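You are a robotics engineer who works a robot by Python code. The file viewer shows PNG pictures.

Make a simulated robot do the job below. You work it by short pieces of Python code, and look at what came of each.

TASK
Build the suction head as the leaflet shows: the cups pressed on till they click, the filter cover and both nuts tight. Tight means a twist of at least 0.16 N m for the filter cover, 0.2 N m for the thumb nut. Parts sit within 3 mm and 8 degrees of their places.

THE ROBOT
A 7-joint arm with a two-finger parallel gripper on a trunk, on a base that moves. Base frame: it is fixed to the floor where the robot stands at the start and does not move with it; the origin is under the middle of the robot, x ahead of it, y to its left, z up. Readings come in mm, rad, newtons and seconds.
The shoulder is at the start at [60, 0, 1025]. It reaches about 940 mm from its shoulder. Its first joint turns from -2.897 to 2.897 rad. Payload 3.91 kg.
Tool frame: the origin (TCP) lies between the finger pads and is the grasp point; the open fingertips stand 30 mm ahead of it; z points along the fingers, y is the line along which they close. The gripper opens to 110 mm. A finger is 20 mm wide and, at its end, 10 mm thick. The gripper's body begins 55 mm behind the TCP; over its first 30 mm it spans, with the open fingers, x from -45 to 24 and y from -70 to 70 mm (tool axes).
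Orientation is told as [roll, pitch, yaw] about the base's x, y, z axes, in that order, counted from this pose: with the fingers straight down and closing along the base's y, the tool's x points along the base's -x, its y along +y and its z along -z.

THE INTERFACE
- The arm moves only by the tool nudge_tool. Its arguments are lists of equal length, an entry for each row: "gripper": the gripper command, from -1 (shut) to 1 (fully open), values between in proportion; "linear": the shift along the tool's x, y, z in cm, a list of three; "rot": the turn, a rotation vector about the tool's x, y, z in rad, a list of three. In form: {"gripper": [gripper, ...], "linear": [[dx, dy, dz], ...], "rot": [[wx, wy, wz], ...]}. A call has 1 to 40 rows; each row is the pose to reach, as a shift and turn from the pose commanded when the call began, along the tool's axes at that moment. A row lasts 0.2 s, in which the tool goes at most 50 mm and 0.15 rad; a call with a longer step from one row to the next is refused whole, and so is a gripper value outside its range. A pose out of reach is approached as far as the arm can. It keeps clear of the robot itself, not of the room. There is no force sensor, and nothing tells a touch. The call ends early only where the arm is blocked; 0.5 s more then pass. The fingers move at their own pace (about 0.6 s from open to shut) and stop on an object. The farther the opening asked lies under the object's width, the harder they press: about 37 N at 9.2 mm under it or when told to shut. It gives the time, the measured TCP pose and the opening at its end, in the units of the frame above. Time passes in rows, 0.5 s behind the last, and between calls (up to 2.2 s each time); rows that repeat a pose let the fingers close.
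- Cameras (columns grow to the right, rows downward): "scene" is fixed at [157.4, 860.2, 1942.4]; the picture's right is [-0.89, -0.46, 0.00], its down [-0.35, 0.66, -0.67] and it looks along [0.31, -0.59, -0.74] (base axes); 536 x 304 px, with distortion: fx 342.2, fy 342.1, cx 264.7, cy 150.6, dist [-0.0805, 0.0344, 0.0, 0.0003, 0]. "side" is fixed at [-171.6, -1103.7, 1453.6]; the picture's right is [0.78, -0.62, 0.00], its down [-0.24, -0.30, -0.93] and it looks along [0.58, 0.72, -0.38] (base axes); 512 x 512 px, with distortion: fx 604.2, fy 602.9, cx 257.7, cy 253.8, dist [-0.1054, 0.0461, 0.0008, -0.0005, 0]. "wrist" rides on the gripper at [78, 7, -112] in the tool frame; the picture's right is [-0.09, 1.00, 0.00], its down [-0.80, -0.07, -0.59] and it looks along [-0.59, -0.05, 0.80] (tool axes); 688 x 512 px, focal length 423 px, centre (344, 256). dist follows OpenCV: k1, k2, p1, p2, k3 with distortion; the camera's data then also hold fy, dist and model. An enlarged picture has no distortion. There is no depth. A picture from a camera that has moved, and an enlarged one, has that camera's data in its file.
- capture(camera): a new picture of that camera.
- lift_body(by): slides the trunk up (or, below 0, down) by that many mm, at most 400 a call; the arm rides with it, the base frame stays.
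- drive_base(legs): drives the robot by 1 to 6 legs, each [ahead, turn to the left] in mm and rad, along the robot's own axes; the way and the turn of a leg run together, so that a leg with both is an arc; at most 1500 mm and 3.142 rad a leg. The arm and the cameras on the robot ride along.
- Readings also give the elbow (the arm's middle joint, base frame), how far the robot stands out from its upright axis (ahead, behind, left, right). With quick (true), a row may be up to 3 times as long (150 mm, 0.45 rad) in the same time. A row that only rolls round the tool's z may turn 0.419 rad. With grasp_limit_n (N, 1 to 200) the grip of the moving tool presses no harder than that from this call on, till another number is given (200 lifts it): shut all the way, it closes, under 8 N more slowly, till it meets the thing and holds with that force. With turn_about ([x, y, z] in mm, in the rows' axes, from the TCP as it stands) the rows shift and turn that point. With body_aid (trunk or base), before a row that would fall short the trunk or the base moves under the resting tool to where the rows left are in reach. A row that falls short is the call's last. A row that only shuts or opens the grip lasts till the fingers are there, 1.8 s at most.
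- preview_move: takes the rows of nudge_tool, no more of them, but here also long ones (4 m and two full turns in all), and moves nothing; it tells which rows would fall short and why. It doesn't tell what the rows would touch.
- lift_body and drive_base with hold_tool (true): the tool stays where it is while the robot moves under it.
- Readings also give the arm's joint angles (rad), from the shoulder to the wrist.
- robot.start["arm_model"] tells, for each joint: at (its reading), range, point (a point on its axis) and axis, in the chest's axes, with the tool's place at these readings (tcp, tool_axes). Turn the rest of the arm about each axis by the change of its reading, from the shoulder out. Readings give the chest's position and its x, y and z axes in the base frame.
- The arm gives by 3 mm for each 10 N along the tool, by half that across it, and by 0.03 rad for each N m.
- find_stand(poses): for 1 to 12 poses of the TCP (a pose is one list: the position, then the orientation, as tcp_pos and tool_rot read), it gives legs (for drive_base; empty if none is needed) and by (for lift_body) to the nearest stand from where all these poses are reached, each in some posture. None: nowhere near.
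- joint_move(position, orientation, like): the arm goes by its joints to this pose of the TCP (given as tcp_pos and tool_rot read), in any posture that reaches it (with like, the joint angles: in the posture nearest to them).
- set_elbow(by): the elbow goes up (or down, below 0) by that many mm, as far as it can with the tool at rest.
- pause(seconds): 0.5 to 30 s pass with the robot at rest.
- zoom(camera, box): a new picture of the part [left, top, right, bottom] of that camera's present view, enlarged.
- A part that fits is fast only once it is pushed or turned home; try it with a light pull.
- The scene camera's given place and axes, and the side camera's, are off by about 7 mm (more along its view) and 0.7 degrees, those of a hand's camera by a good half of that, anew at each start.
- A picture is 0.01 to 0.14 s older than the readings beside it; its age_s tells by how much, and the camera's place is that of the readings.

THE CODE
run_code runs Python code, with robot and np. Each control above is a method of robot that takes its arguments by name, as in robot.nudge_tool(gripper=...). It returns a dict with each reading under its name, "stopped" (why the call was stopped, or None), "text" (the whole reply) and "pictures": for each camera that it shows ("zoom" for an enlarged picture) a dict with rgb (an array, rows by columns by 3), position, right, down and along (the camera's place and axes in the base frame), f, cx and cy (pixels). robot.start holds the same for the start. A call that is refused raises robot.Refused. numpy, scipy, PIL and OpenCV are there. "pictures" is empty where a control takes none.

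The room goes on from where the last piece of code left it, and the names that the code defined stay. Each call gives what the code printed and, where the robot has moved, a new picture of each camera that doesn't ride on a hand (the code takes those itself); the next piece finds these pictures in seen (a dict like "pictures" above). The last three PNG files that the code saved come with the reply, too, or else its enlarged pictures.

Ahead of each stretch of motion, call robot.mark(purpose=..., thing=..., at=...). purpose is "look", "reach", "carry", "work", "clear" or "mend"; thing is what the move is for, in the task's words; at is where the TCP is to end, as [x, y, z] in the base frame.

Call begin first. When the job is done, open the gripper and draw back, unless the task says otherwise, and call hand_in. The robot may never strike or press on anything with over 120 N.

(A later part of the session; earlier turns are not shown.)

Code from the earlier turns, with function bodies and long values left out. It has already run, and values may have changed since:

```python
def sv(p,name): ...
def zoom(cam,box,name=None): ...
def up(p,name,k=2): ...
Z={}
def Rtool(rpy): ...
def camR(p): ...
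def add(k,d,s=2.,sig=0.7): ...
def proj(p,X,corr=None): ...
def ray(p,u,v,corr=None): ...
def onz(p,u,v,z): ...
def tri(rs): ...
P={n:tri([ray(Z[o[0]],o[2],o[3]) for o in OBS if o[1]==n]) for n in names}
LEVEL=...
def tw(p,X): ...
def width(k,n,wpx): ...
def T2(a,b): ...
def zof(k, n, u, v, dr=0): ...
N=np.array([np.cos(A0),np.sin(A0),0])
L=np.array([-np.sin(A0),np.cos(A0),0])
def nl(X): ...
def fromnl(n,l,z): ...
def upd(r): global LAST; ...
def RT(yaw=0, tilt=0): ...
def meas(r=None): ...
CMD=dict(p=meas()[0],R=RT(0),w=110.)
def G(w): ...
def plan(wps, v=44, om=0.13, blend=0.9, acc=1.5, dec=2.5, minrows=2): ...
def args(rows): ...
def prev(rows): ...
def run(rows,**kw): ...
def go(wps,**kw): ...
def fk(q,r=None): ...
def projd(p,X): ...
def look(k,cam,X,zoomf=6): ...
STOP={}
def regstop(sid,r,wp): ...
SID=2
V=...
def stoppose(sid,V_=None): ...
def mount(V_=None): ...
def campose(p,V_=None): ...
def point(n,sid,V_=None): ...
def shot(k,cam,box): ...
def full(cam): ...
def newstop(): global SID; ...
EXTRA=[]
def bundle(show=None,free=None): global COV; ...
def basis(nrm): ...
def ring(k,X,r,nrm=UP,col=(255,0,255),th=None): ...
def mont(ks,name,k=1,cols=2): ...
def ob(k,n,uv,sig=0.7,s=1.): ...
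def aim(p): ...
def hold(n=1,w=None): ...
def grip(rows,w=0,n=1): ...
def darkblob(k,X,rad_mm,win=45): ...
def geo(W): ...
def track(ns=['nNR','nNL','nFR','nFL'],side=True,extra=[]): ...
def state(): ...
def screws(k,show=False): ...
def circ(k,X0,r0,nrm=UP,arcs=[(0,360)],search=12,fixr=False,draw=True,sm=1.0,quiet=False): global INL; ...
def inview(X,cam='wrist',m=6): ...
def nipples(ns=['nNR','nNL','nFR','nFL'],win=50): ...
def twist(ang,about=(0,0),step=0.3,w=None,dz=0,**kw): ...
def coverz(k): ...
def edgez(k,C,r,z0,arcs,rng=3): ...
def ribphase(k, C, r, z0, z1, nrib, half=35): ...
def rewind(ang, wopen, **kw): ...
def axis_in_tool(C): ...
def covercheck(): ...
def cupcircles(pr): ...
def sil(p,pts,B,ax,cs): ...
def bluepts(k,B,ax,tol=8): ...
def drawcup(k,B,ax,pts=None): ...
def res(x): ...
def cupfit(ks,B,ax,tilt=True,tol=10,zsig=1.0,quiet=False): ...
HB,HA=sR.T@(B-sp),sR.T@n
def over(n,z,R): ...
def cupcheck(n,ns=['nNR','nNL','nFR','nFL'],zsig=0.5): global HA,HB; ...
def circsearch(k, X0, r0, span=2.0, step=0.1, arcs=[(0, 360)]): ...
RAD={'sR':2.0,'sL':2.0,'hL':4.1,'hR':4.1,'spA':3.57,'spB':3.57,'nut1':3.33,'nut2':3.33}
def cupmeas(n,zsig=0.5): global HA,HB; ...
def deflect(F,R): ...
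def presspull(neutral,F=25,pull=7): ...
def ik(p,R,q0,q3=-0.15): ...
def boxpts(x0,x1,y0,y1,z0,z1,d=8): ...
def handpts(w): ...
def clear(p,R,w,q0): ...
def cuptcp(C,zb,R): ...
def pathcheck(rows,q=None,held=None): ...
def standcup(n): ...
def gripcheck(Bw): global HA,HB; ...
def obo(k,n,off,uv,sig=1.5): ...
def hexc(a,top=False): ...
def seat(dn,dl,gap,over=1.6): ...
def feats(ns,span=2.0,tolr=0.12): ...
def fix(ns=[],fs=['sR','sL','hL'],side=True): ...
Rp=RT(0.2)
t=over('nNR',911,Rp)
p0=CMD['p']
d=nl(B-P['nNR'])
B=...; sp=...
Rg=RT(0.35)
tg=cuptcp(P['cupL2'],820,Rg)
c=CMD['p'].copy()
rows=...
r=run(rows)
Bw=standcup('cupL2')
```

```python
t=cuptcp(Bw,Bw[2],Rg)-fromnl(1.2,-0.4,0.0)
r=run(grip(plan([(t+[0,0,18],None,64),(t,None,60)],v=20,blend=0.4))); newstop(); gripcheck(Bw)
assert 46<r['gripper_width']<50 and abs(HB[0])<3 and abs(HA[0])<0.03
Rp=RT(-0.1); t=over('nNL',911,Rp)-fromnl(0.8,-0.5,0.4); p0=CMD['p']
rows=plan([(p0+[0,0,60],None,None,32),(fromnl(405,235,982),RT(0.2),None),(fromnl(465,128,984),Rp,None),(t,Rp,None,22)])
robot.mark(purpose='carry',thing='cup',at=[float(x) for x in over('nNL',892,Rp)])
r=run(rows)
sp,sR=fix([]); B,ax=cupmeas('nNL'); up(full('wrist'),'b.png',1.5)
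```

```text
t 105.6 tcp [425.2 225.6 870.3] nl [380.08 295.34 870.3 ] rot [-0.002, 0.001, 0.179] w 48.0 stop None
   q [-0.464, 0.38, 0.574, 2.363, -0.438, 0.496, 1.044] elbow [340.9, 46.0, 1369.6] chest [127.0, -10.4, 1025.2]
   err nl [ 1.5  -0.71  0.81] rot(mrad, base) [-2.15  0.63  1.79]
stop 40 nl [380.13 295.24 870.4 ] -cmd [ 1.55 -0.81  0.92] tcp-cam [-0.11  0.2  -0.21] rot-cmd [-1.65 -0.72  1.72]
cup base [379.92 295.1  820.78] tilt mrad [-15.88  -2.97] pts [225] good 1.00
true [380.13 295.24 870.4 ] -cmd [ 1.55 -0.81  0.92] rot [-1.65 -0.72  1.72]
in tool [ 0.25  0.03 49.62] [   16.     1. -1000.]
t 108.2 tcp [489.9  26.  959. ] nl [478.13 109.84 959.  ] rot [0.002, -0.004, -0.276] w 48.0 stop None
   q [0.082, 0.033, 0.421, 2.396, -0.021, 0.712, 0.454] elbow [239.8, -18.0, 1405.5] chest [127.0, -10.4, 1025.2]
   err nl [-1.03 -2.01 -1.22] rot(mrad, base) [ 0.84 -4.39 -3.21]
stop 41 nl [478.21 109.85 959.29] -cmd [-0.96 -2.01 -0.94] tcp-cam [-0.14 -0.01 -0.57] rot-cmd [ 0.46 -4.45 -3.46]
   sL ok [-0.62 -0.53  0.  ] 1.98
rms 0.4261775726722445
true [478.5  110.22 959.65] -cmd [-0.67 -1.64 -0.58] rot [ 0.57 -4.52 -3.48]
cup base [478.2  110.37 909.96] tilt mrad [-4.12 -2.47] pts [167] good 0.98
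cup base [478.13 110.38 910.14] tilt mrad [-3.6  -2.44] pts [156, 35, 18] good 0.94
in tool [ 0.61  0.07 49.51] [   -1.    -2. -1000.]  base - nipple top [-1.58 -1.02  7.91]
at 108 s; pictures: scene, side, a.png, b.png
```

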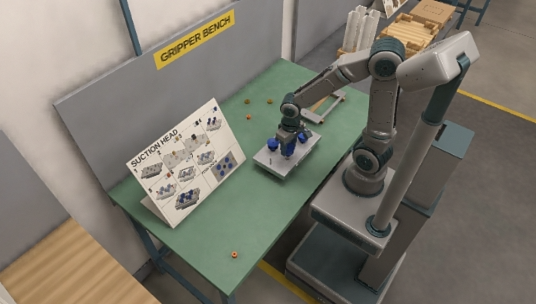

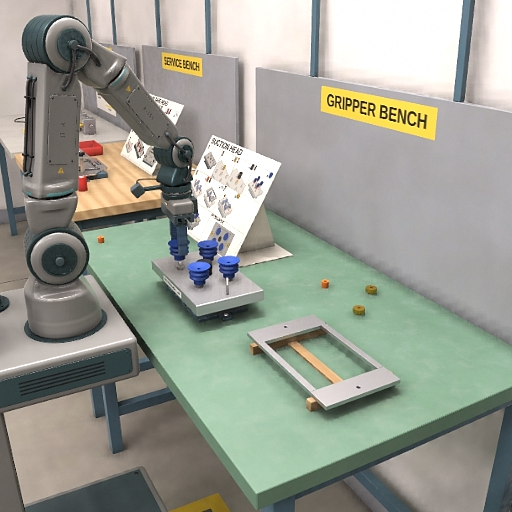

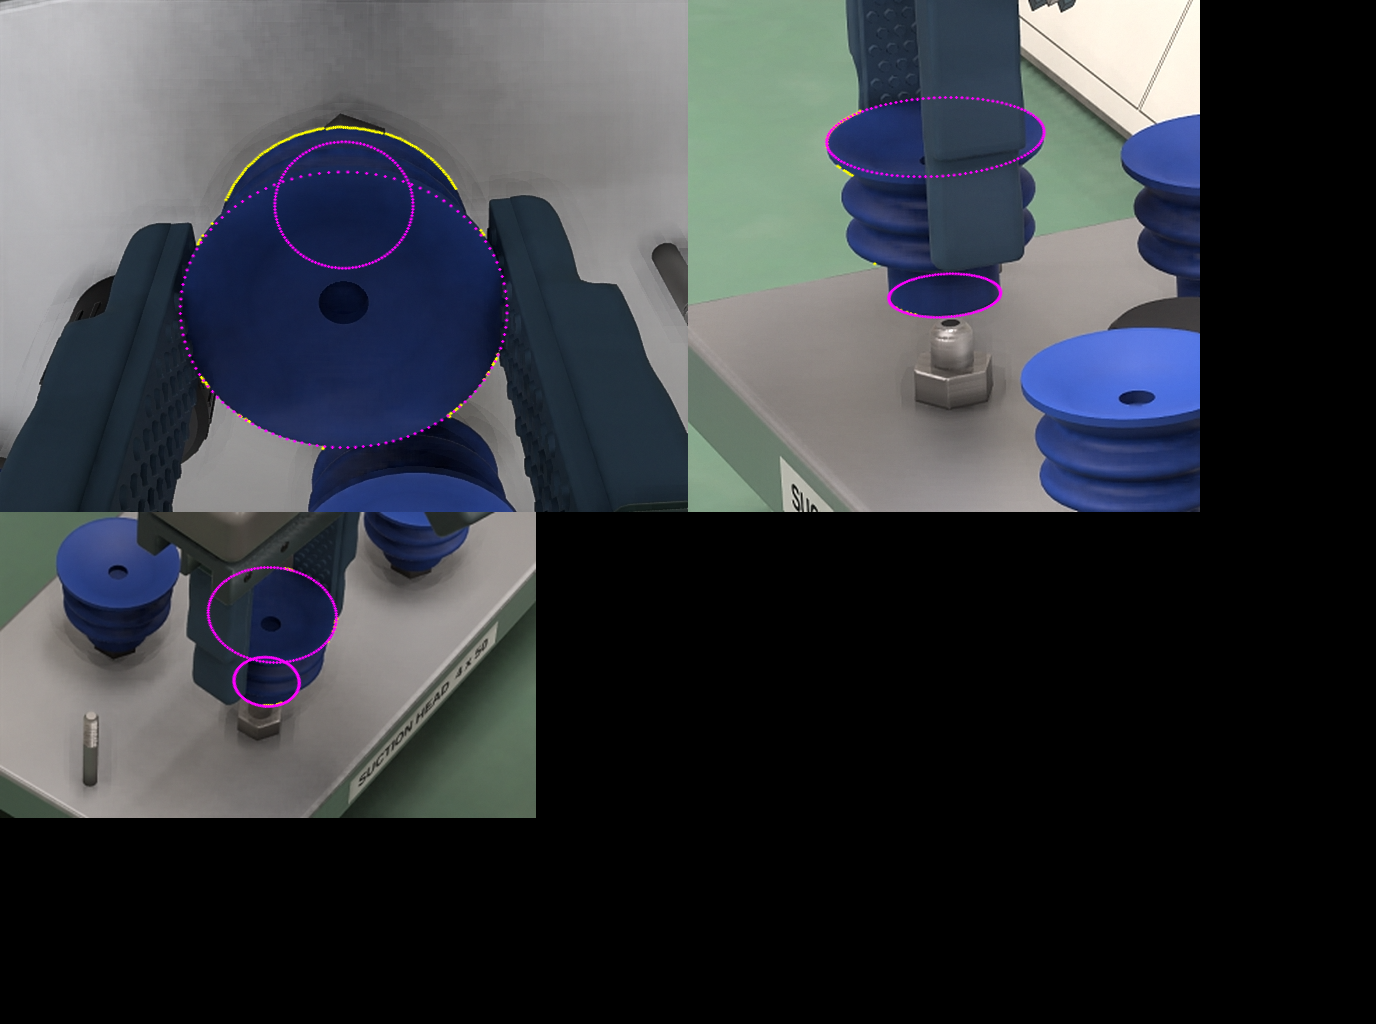

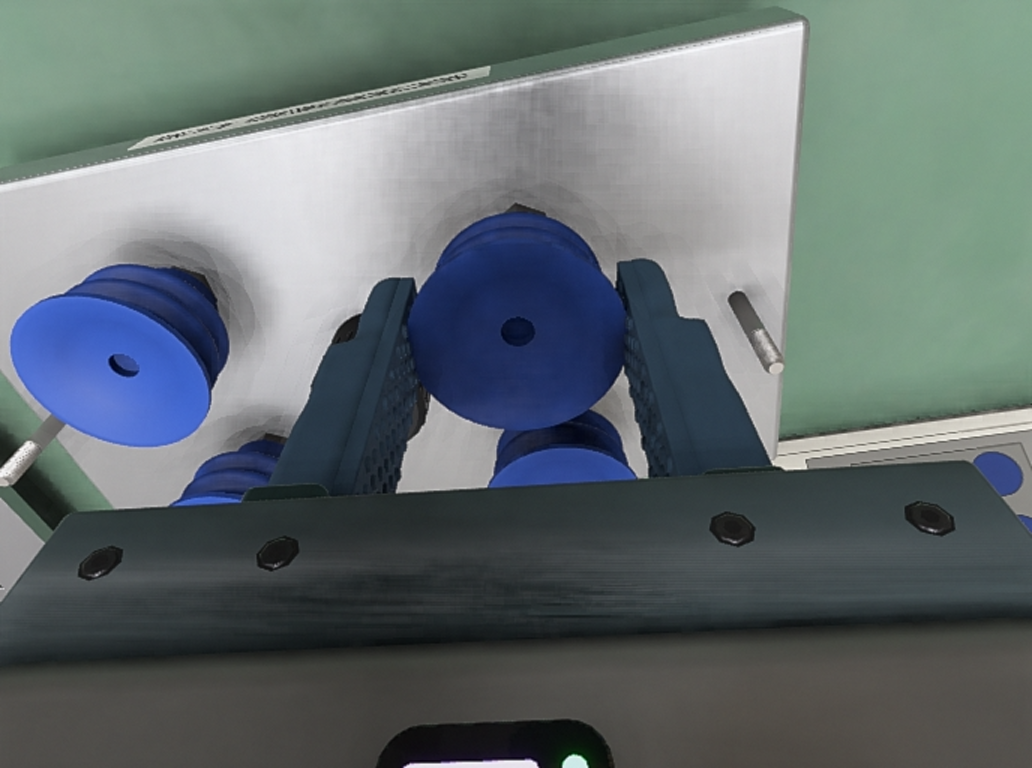

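```python
r=seat(1.2,0.7,8.5)
sp,sR=fix([]); B,ax=cupmeas('nNL')
d=nl(B-P['nNL'])
if abs(d[2]+10)<0.7 and np.hypot(*d[:2])<0.8:
    neutral=CMD['p']+[0,0,(sp-CMD['p'])[2]]
    r=run(presspull(neutral,25,8)); sp,sR=fix([]); B,ax=cupmeas('nNL')
```

```text
t 109.9 tcp [493.6  27.8 941.6] nl [481.47 112.25 941.6 ] rot [0.0, 0.0, -0.274] w 48.0 stop None
   q [0.072, 0.084, 0.419, 2.41, -0.058, 0.654, 0.49] elbow [254.2, -23.5, 1402.9] chest [126.8, -10.5, 1025.3]
   err nl [ 1.11 -0.31  1.48] rot(mrad, base) [ 0.    0.   -1.21]
stop 42 nl [480.66 111.53 941.48] -cmd [ 0.3  -1.03  1.35] tcp-cam [1.62 1.44 0.24] rot-cmd [-1.2  -2.74 -1.27]
   sL ok [0.05 0.22 0.  ] 1.98
rms 0.4252435897678898
true [480.67 111.35 941.41] -cmd [ 0.31 -1.2   1.29] rot [-1.22 -2.73 -1.29]
cup base [480.15 111.44 891.75] tilt mrad [ 0.17 -1.04] pts [204] good 1.00
cup base [480.14 111.49 891.85] tilt mrad [-1.69 -2.61] pts [195, 23, 17] good 0.89
in tool [ 0.68  0.13 49.56] [   -1.    -4. -1000.]  base - nipple top [  0.44   0.09 -10.38]
t 111.5 tcp [493.7  27.8 941.6] nl [481.57 112.27 941.6 ] rot [-0.001, -0.001, -0.272] w 48.0 stop None
   q [0.07, 0.082, 0.419, 2.41, -0.059, 0.654, 0.492] elbow [251.8, -20.3, 1401.2] chest [127.0, -10.5, 1024.9]
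   err nl [ 1.2  -0.29 -2.21] rot(mrad, base) [-1.23 -0.69  0.79]
stop 43 nl [480.74 111.55 941.44] -cmd [ 0.38 -1.01 -2.37] tcp-cam [1.66 1.44 0.31] rot-cmd [-2.42 -3.88  0.33]
   sL ok [0.11 0.21 0.  ] 1.97
rms 0.42432223321841606
true [480.72 111.39 941.35] -cmd [ 0.35 -1.17 -2.46] rot [-2.45 -3.87  0.32]
cup base [480.15 111.41 891.69] tilt mrad [1.47 0.49] pts [214] good 1.00
cup base [480.07 111.45 891.82] tilt mrad [ 2.16 -0.81] pts [205, 30, 22] good 0.85
in tool [ 0.85  0.1  49.53] [   -6.    -3. -1000.]  base - nipple top [  0.37   0.04 -10.41]
at 112 s; pictures: scene, side, a.png
```

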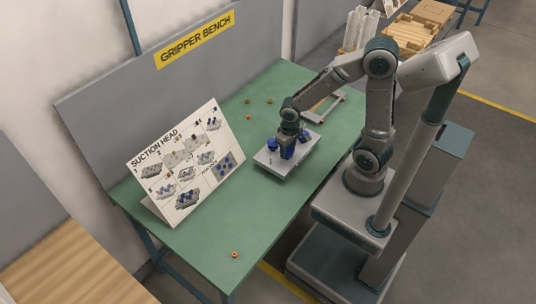

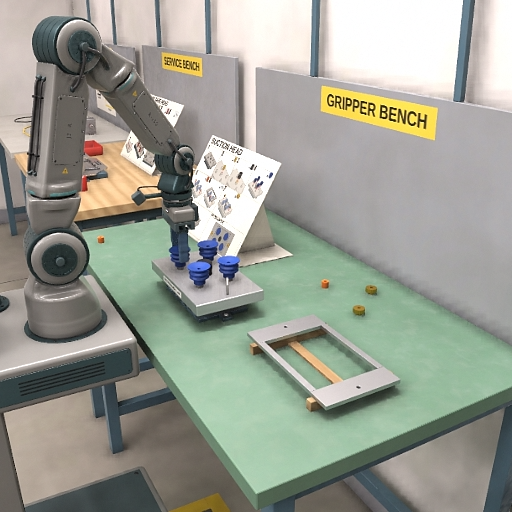

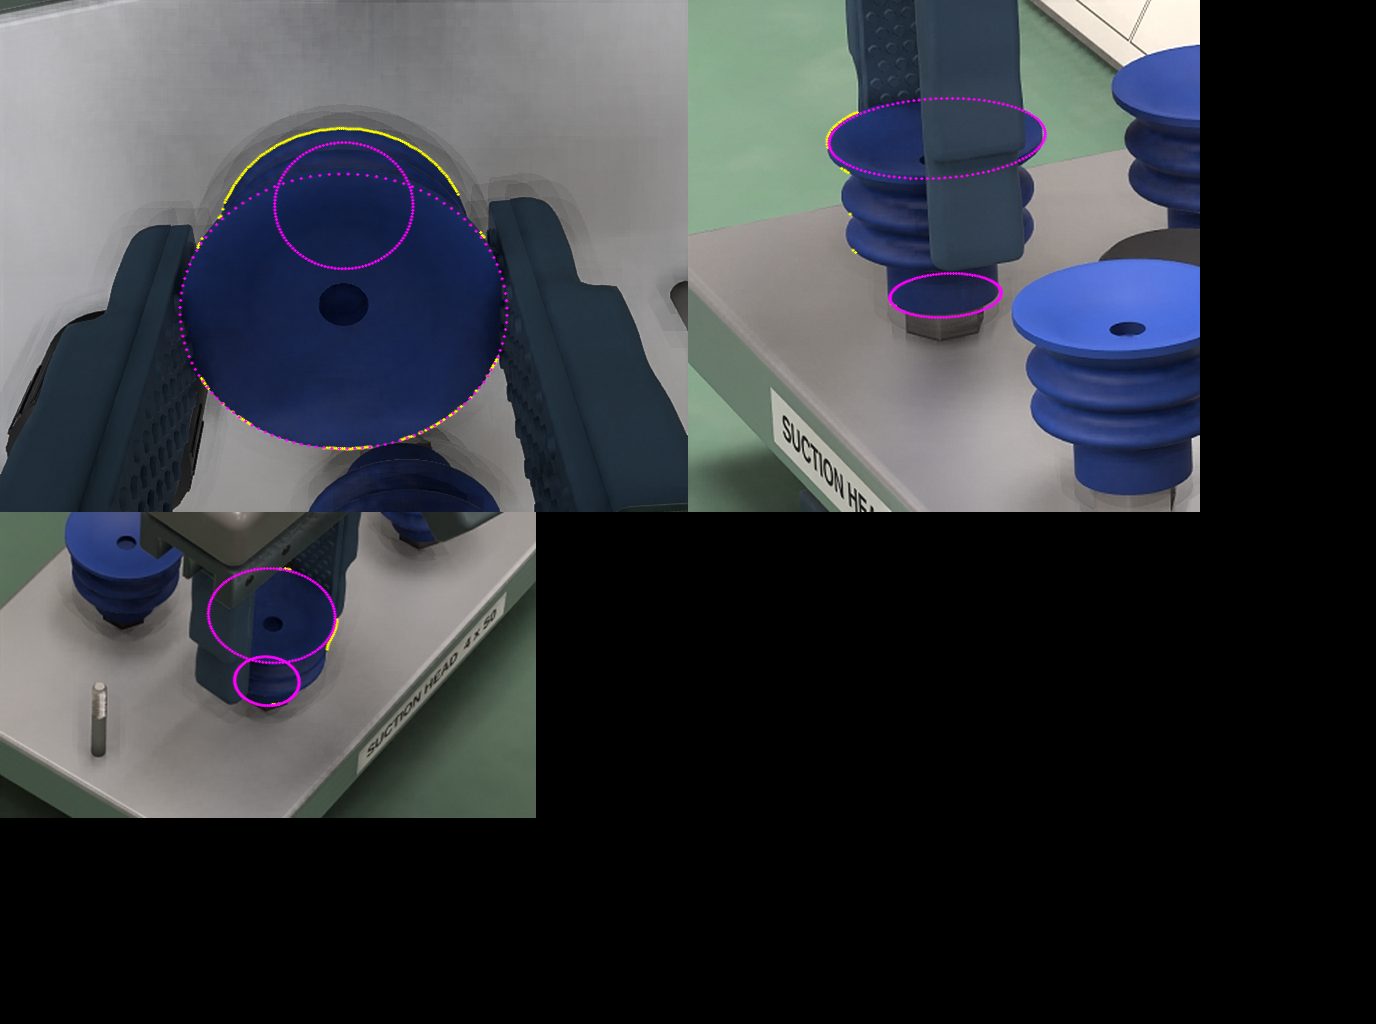

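```python
Rg=RT(0.6); tg=np.array([P['spB'][0],P['spB'][1],854.]); c=CMD['p'].copy()
robot.mark(purpose='clear',thing='cup',at=[float(c[0]),float(c[1]),985])
r=run([(c,CMD['R'],62)])
rows=plan([(c+[0,0,42],None,62,30),(fromnl(455,230,982),RT(0.1),54),(fromnl(402,505,925),Rg,42),(tg+[0,0,38],Rg,40,28)])
prev(rows+[(tg,Rg,30)])
robot.mark(purpose='reach',thing='spacer',at=[float(x) for x in tg])
r=run(rows); newstop()
ks=feats(['spB'],span=4); k2='s%d_g'%SID; look(k2,'side',STOP[SID]['p'],5); k3='c%d_g'%SID; look(k3,'scene',STOP[SID]['p'],5)
bundle(['spB']); sp,sR=state(); mont(ks+[k2,k3],'a.png')
```

```text
t 112.1 tcp [494.2  28.1 943.4] nl [482.01 112.65 943.4 ] rot [0.0, -0.005, -0.272] w 61.7 stop None
   q [0.07, 0.079, 0.419, 2.407, -0.058, 0.66, 0.492] elbow [251.6, -24.1, 1403.0] chest [127.1, -10.5, 1025.3]
   err nl [ 1.65  0.09 -0.41] rot(mrad, base) [-1.35 -4.82  0.79]
16 rows; every row is in reach
t 115.8 tcp [486.4 460.7 891.9] nl [399.95 537.47 891.9 ] rot [-0.002, 0.005, 0.422] w 40.1 stop None
   q [-0.787, 0.794, 0.613, 1.555, -0.522, 0.965, 0.967] elbow [413.3, 164.4, 1271.3] chest [127.0, -10.2, 1025.4]
   err nl [ 2.17 -0.93 -0.1 ] rot(mrad, base) [-3.88  3.73 -5.21]
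stop 44 nl [399.65 537.79 891.79] -cmd [ 1.87 -0.61 -0.21] tcp-cam [ 0.6  -0.65  0.22] rot-cmd [-3.79  0.81 -4.69]
   spB ok [ 0.54 -0.32  0.  ] 3.57
spB [397.92 538.22 836.4 ] sd [0.45 0.54 0.44]
rms 0.4226745388144463
true [399.31 537.96 891.69] -cmd [ 1.53 -0.44 -0.31] rot [-3.76  0.87 -4.69]
at 116 s; pictures: scene, side, a.png
```

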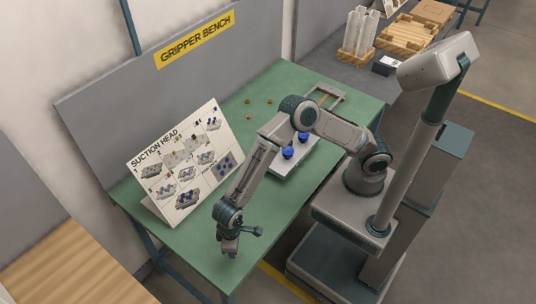

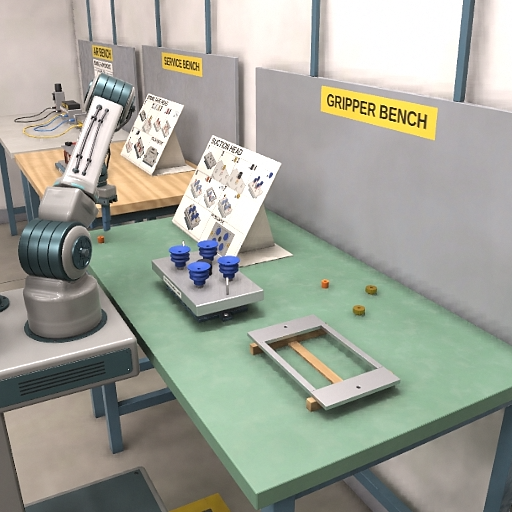

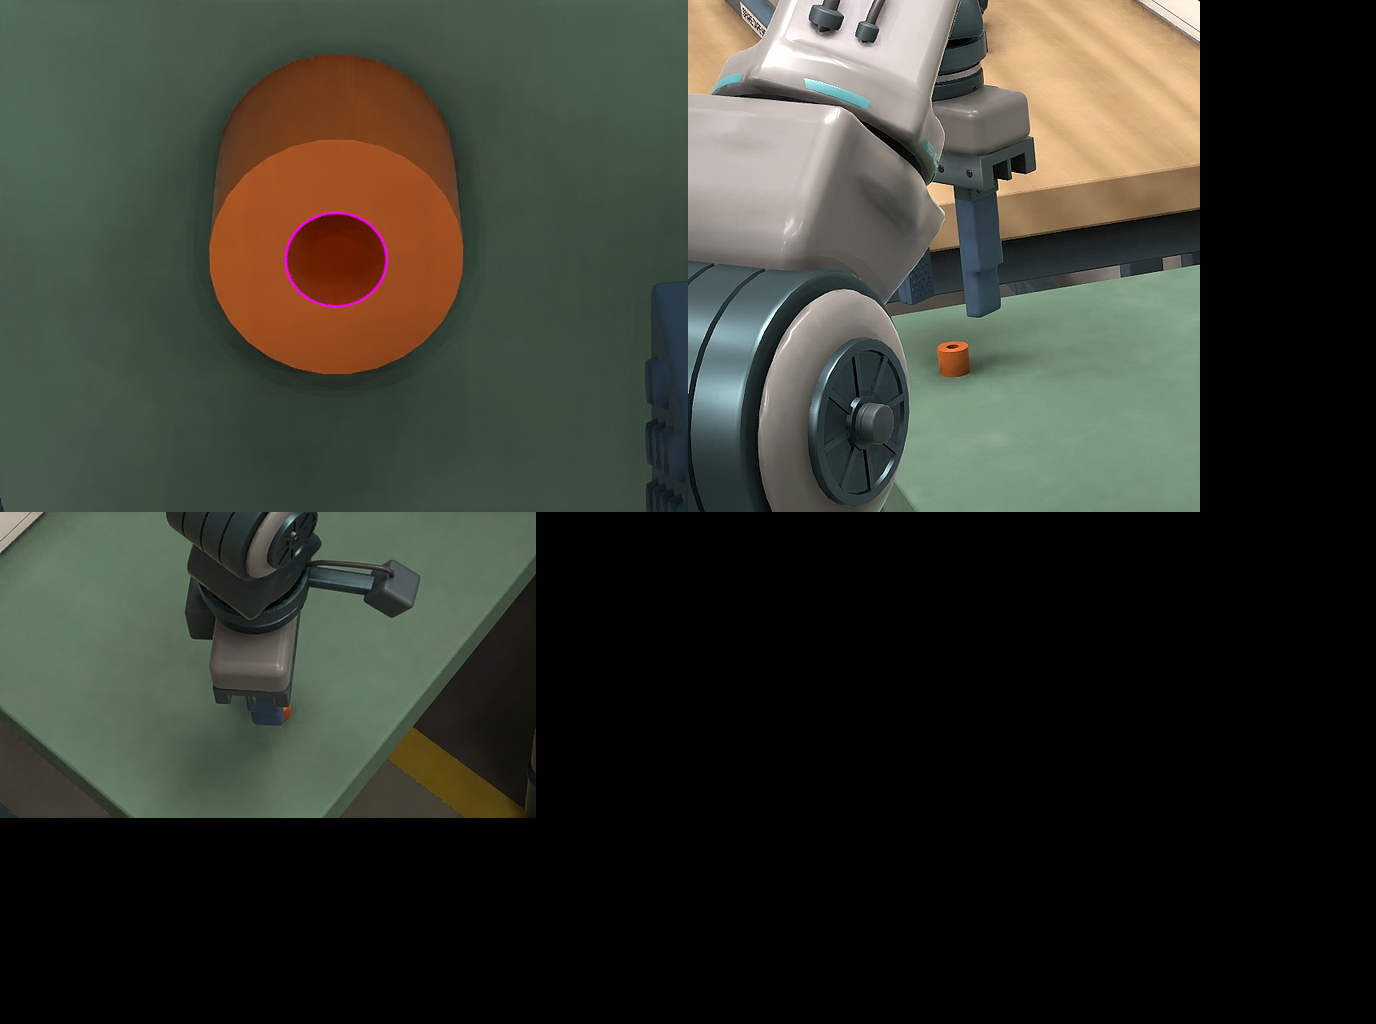

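```python
def heldtop(n,ztop=None):
    # top hole of a held spacer or nut, in the hand camera
    global HT
    sp,sR=stoppose(SID); X0=sp+sR@HT if ztop is None else np.array([sp[0],sp[1],ztop])
    k='w%d_h'%SID; look(k,'wrist',X0-[0,0,6],5); nrm=-sR[:,2]
    X,r_,uv=circ(k,circsearch(k,X0,RAD[n],2.0),RAD[n],search=4,quiet=True); HT=sR.T@(X-sp); print('held top in tool',HT,'r %.2f inl %.2f'%(r_,INL)); return k,X
t=np.array([P['spB'][0],P['spB'][1],854.3])-fromnl(1.2,-0.5,0.0)
r=run(grip(plan([(t+[0,0,16],None,32),(t,None,28)],v=18,blend=0.4)),grasp_limit_n=20); newstop(); state()
k,X=heldtop('spB',P['spB'][2]); mont([k],'c.png')
assert 15<r['gripper_width']<19
Rp=RT(0.2); t=np.array([P['sL'][0],P['sL'][1],P['sL'][2]+8+16])-Rp@HT-fromnl(0.3,-0.6,0); p0=CMD['p']
rows=plan([(p0+[0,0,50],None,None,30),(fromnl(450,400,975),RT(0.45),None),(fromnl(508,200,992),Rp,None),(t,Rp,None,22)])
robot.mark(purpose='carry',thing='spacer',at=[float(t[0]),float(t[1]),918.5])
r=run(rows); newstop(); k,X=heldtop('spB')
k1='w%d_st'%SID; look(k1,'wrist',P['sL']-[0,0,18],5); k2='s%d_st'%SID; look(k2,'side',P['sL']+[0,0,5],10); k3='c%d_st'%SID; look(k3,'scene',P['sL']+[0,0,5],10)
mont([k,k1,k2,k3],'a.png'); up(full('wrist'),'b.png',1.5)
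```

```text
t 118.1 tcp [484.6 462.3 855.1] nl [397.9  538.73 855.1 ] rot [-0.005, -0.003, 0.423] w 16.9 stop None
   q [-0.813, 0.841, 0.574, 1.576, -0.553, 0.892, 0.993] elbow [417.4, 178.0, 1252.7] chest [127.1, -10.2, 1025.4]
   err nl [1.18 0.01 0.8 ] rot(mrad, base) [-3.32 -4.8  -4.22]
stop 45 nl [397.86 538.13 855.11] -cmd [ 1.14 -0.58  0.81] tcp-cam [ 0.07  1.2  -0.02] rot-cmd [-1.61 -5.91 -6.02]
true [397.86 538.13 855.11] -cmd [ 1.14 -0.58  0.81] rot [-1.61 -5.91 -6.02]
held top in tool [-0.43 -0.04 18.71] r 3.59 inl 0.97
t 121.4 tcp [538.6  87.3 967.7] nl [515.57 178.6  967.7 ] rot [0.0, -0.001, 0.021] w 16.8 stop None
   q [0.033, 0.178, 0.55, 2.21, -0.133, 0.782, 0.405] elbow [287.1, -24.2, 1391.7] chest [127.0, -10.4, 1024.9]
   err nl [0.52 0.7  0.97] rot(mrad, base) [ 0.02 -1.   -6.21]
stop 46 nl [515.21 177.84 967.17] -cmd [ 0.17 -0.06  0.45] tcp-cam [0.71 1.53 1.05] rot-cmd [-0.67 -1.52 -5.6 ]
held top in tool [-0.4  -0.05 18.71] r 3.60 inl 0.99
at 121 s; pictures: scene, side, c.png, a.png, b.png
```

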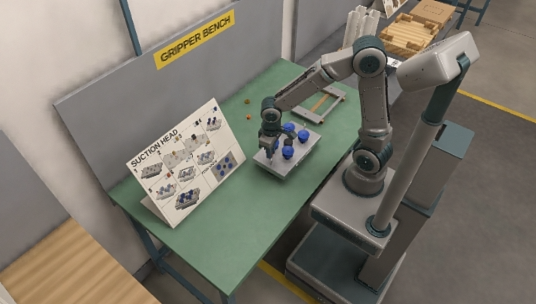

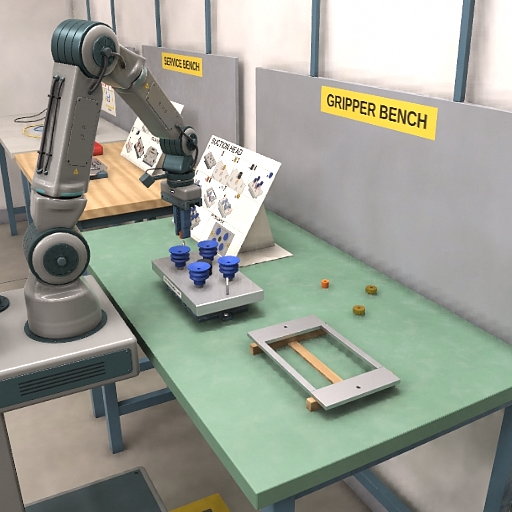

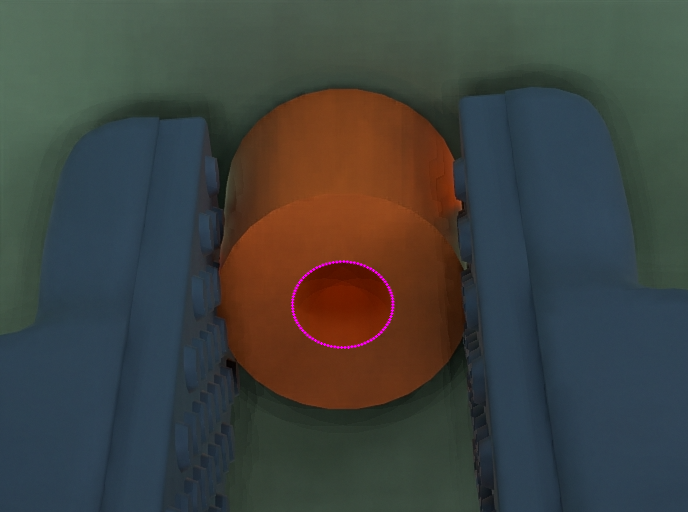

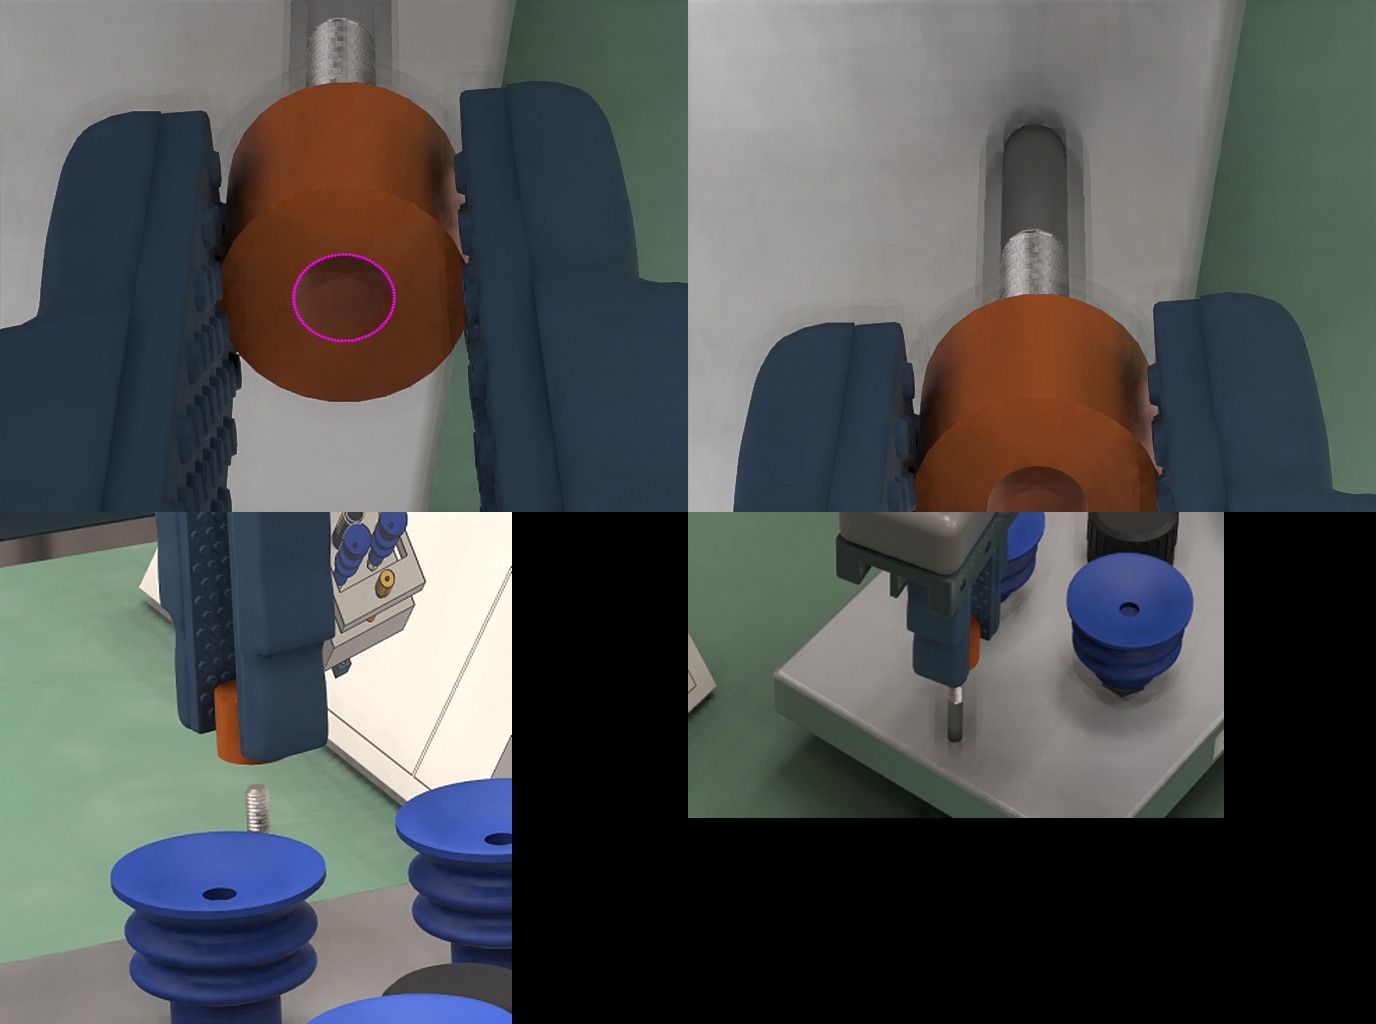

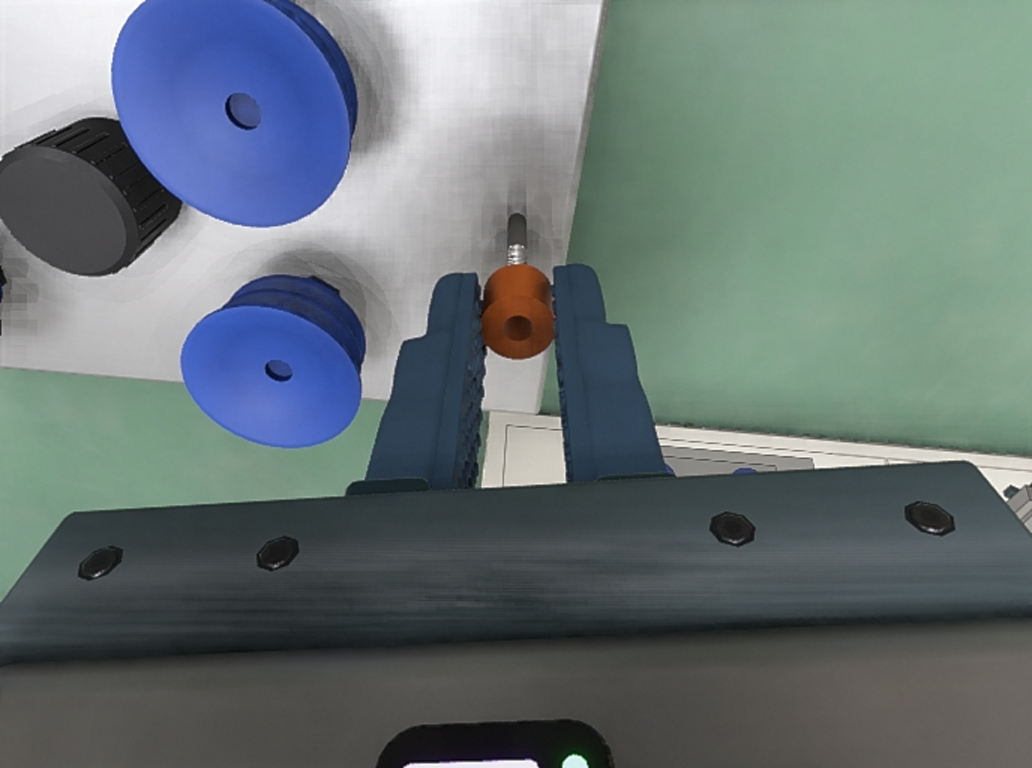

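```python
for n in ['NL','FL','NR','FR']:
    P['d'+n]=V['d'+n]=P['n'+n]+[0,0,25.3]; RAD['d'+n]=4.0
    EXTRA.append((lambda W,n=n:(W['d'+n]-W['n'+n])[:2]/0.2,['d'+n,'n'+n]))
LEVEL.append(['dNL','dFL','dNR','dFR'])
kk=[]
for n in ['dNL','dFL','dNR','dFR']:
    k='sd_'+n; look(k,'side',P[n],10); Z[k]['ov']=[]
    X,r_,uv=circ(k,circsearch(k,P[n],4.0,4,0.2),4.0,search=3,sm=0.7); kk.append(k)
    if abs(r_-4)<0.25 and INL>0.7: ob(k,n,uv,0.5)
mont(kk,'b.png')
k='s%d_g'%SID; look(k,'side',STOP[SID]['p']+[0,0,20],6); screws(k)
ks=feats(['dNL','dFL'],span=2.5)
def foot(n,k,z=None):
    sp,sR=stoppose(SID); yaw=np.degrees(np.arctan2(sR[:,0]@L,sR[:,0]@N)); arcs=[(yaw-80,yaw+80)]
    X,r_,uv=circ(k,circsearch(k,P[n+'b'],3.0,2,arcs=arcs),3.0,arcs=arcs,search=3,fixr=True); ob(k,n+'b',uv,1.5)
foot('sL',k1)
bundle(['dNL','dFL','sLb']); sp,sR=state()
mont(ks+[k1],'a.png')
Xb=sp+sR@(HT+[0,0,16]); print('spacer bottom - stud top',nl(Xb-P['sL']))
```

```text
sd_dNL circle nl [478.63 108.7  927.53] r 3.91 uv 256.8 260.8 inliers 1.00
sd_dFL circle nl [550.53 109.16 927.5 ] r 3.94 uv 255.5 260.1 inliers 1.00
sd_dNR circle nl [478.65  -2.88 927.52] r 3.92 uv 256.2 260.3 inliers 0.93
sd_dFR circle nl [550.48  -2.82 927.52] r 3.91 uv 255.5 259.4 inliers 0.96
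  screws [array([1.2 , 0.62]), array([1.35, 0.38]), array([1.14, 0.47])]
   dNL ok [-0.86  0.48  0.  ] 3.96
   dFL ok [-1.27  0.43  0.  ] 3.96
w46_st circle nl [515.26 177.5  884.41] r 3.00 uv 346.6 154.3 inliers 0.91
sLb [515.74 177.36 884.38] sd [0.16 0.14 0.42]
dNL [479.65 111.42 926.42] sd [0.16 0.17 0.35]
dFL [551.59 111.37 926.5 ] sd [0.17 0.17 0.35]
rms 0.41549141344362095
true [515.71 177.72 966.97] -cmd [ 0.66 -0.17  0.24] rot [-0.69 -1.73 -5.36]
spacer bottom - stud top [0.43 0.37 8.24]
at 121 s; pictures: b.png, a.png
```

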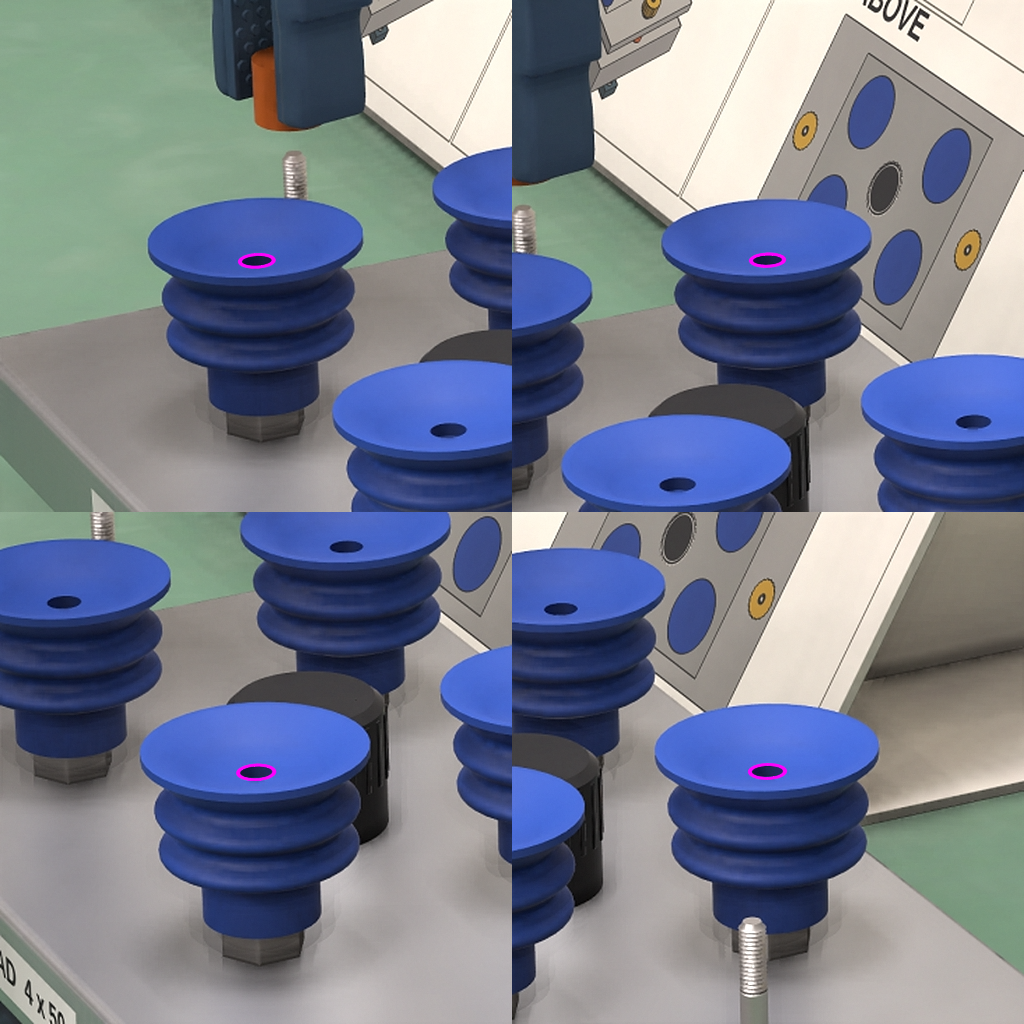

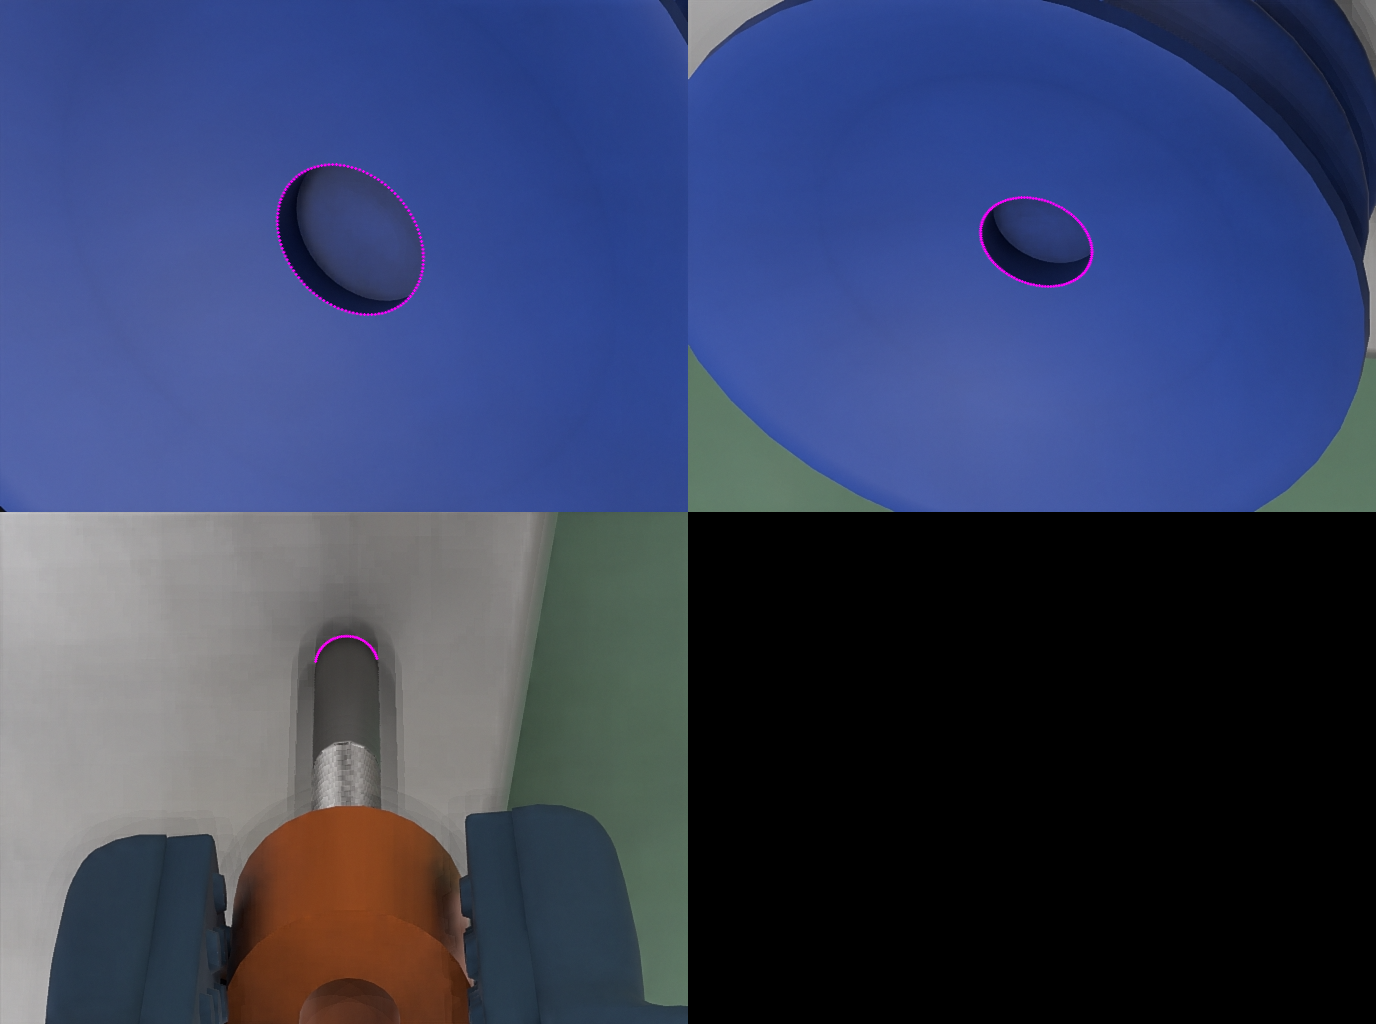

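```python
def slide(n,st,dn,dl,gap,fs):
    c=CMD['p'].copy(); a=c+fromnl(dn,dl,-(gap-3)); b=a+[0,0,-8.5]; R=CMD['R']; HT0=HT.copy()
    r=run([(c+(a-c)*0.5,R,0),(a,R,0)]+[(a+(b-a)*s,R,0) for s in (0.3,0.65,1)])
    sp,sR=fix([],fs); k,X=heldtop(n); Xb=sp+sR@(HT+[0,0,16]); d=nl(Xb-P[st]); print('bottom - stud top',d)
    if d[2]>-4 or np.abs(HT-HT0).max()>0.4: mont([k],'a.png'); return False
    c=CMD['p'].copy(); b=c+fromnl(-0.6*d[0],-0.6*d[1],884.3-Xb[2]-0.4)
    r=run(plan([(b,None,None)],v=11))
    sp,sR=fix([],fs); k,X=heldtop(n); Xb=sp+sR@(HT+[0,0,16]); print('bottom',nl(Xb),'- stud',nl(Xb-P[st]))
    k2='s%d_st'%SID; look(k2,'side',P[st]-[0,0,20],10); k3='c%d_st'%SID; look(k3,'scene',P[st]-[0,0,20],10); mont([k,k2,k3],'a.png'); return True
print(slide('spB','sL',-0.35,-0.2,8.24,['dNL','dFL']))
```

```text
t 122.6 tcp [538.4  85.8 953.1] nl [515.63 177.09 953.1 ] rot [0.0, -0.001, 0.023] w 16.8 stop None
   q [0.021, 0.208, 0.539, 2.225, -0.157, 0.744, 0.428] elbow [297.9, -24.1, 1390.5] chest [127.0, -10.5, 1024.9]
   err nl [ 0.93 -0.61  0.11] rot(mrad, base) [ 0.03 -1.   -4.21]
stop 47 nl [515.35 177.07 953.29] -cmd [ 0.65 -0.63  0.3 ] tcp-cam [ 0.56  0.04 -0.38] rot-cmd [-0.35 -2.34 -3.35]
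   dNL ok [-0.41 -0.35  0.  ] 3.99
   dFL ok [-0.26 -0.33  0.  ] 3.99
  screws [array([ 1.5 , -0.37]), array([ 1.59, -0.24]), array([ 1.29, -0.17])]
rms 0.41490539899649337
true [515.85 177.3  953.16] -cmd [ 1.15 -0.4   0.17] rot [-0.03 -1.51 -3.7 ]
held top in tool [-0.42 -0.03 18.71] r 3.60 inl 1.00
bottom - stud top [ 0.59  0.   -5.58]
t 124.0 tcp [538.7  87.5 918.2] nl [515.63 178.82 918.2 ] rot [0.0, -0.001, 0.023] w 16.8 stop None
   q [0.023, 0.286, 0.553, 2.258, -0.248, 0.651, 0.511] elbow [325.2, -27.5, 1381.1] chest [126.8, -10.5, 1024.0]
   err nl [ 1.29  1.12 -0.24] rot(mrad, base) [ 0.03 -1.   -4.21]
stop 48 nl [515.97 178.03 918.67] -cmd [1.63 0.33 0.24] tcp-cam [-0.67  1.57 -0.95] rot-cmd [-0.19 -2.11 -3.76]
   dNL ok [0.52 0.81 0.  ] 3.98
   dFL ok [0.48 0.84 0.  ] 3.97
  screws [array([-1.47, -0.16]), array([-1.24, -0.36]), array([-1.44, -0.25])]
rms 0.4208068702831426
true [515.33 177.41 918.95] -cmd [ 0.99 -0.28  0.51] rot [-0.24 -1.67 -4.2 ]
held top in tool [-0.4  -0.01 18.71] r 3.60 inl 0.67
bottom [515.78 177.47 884.24] - stud [  0.03   0.1  -39.77]
True
at 124 s; pictures: scene, side, a.png
```

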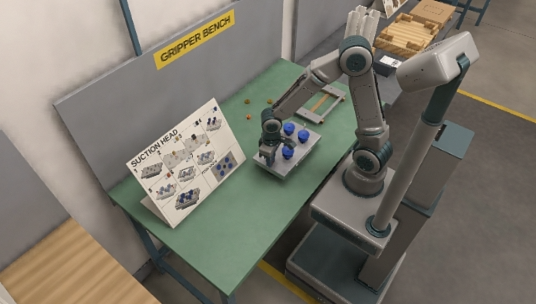

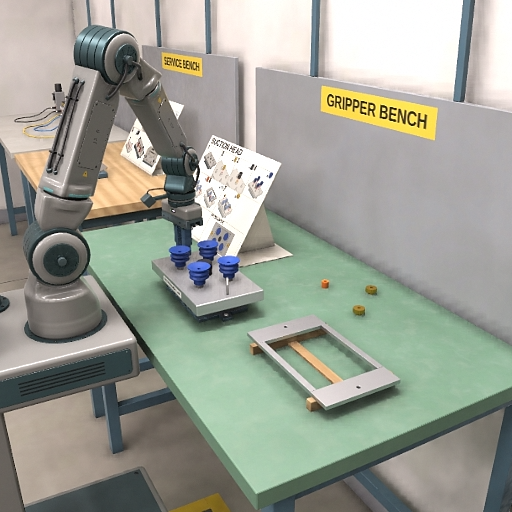

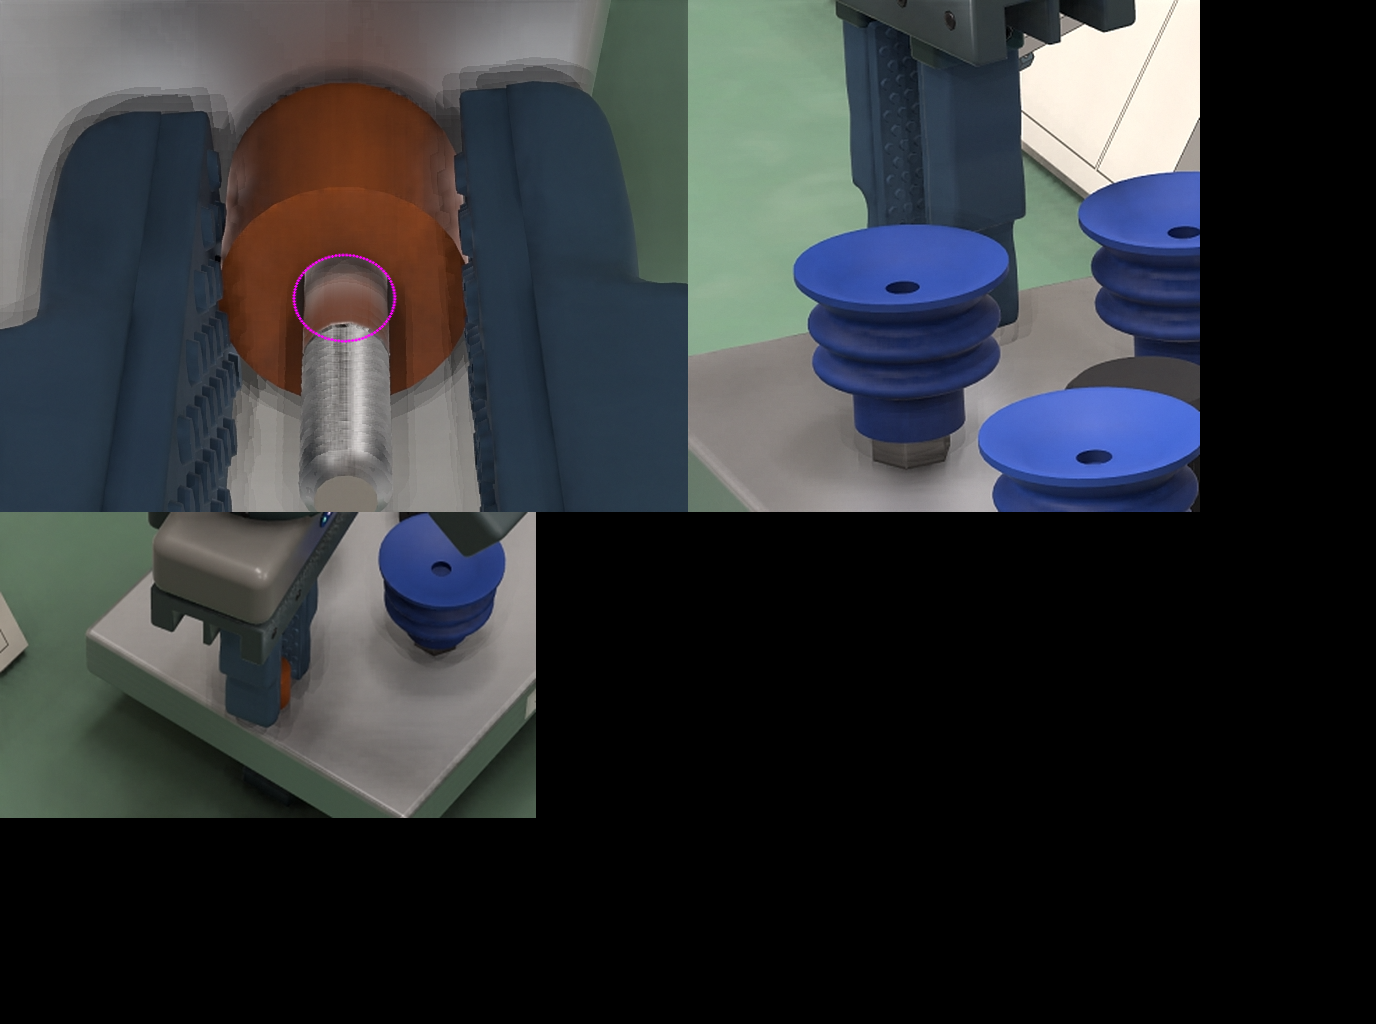

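```python
Rg=RT(0.0); tg=np.array([P['spA'][0],P['spA'][1],854.]); c=CMD['p'].copy()
robot.mark(purpose='clear',thing='spacer',at=[float(c[0]),float(c[1]),990])
r=run([(c,CMD['R'],28)])
rows=plan([(c+[0,0,72],None,28,32),(fromnl(610,90,992),RT(0.12),34),(fromnl(775,-15,935),Rg,40),(tg+[0,0,38],Rg,40,28)])
pathcheck(rows)
robot.mark(purpose='reach',thing='spacer',at=[float(x) for x in tg])
r=run(rows); newstop()
ks=feats(['spA','nut1','nut2'],span=4); k2='s%d_g'%SID; look(k2,'side',STOP[SID]['p']+[0,0,20],6); screws(k2)
bundle(['spA','nut1','nut2']); sp,sR=state(); mont(ks+[k2],'a.png')
```

```text
t 124.6 tcp [538.5  87.6 918.2] nl [515.42 178.88 918.2 ] rot [0.0, -0.001, 0.021] w 27.8 stop None
   q [0.023, 0.286, 0.553, 2.258, -0.248, 0.651, 0.511] elbow [325.2, -27.5, 1381.1] chest [126.6, -10.5, 1024.0]
   err nl [ 1.08  1.19 -0.24] rot(mrad, base) [ 0.02 -1.   -6.21]
{'hand_leaf': 80.81, 'wrist_leaf': 100.06, 'arm_leaf': 127.46, 'board': 118.78, 'q4': 1.36, 'q6': 0.67, 'err': 0.0}
t 128.0 tcp [ 782.  -163.9  893.1] nl [798.53 -27.01 893.1 ] rot [0.001, -0.001, -0.174] w 40.0 stop None
   q [0.26, 0.829, 0.333, 1.354, -0.29, 1.004, 0.127] elbow [463.8, -139.0, 1255.6] chest [126.7, -10.6, 1024.5]
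   err nl [1.32 0.25 1.1 ] rot(mrad, base) [ 0.81 -1.16 -1.21]
stop 49 nl [798.03 -27.17 892.99] -cmd [0.81 0.09 0.99] tcp-cam [1.01 0.33 0.22] rot-cmd [-0.47 -2.2  -1.37]
   spA ok [-0.29  0.01  0.  ] 3.57
   nut1 rejected 3.17 0.44
  screws [array([0.36, 0.51]), array([0.61, 0.12]), array([0.58, 0.21])]
spA [797.16 -27.27 836.41] sd [0.29 0.3  0.42]
nut1 [ 873.75 -109.23  835.55] sd [0.37 0.43 0.48]
nut2 [ 784.49 -178.54  835.55] sd [0.66 0.62 0.49]
rms 0.4185463853297393
true [798.29 -27.2  892.87] -cmd [1.07 0.06 0.87] rot [-0.44 -2.5  -1.48]
at 128 s; pictures: scene, side, a.png
```

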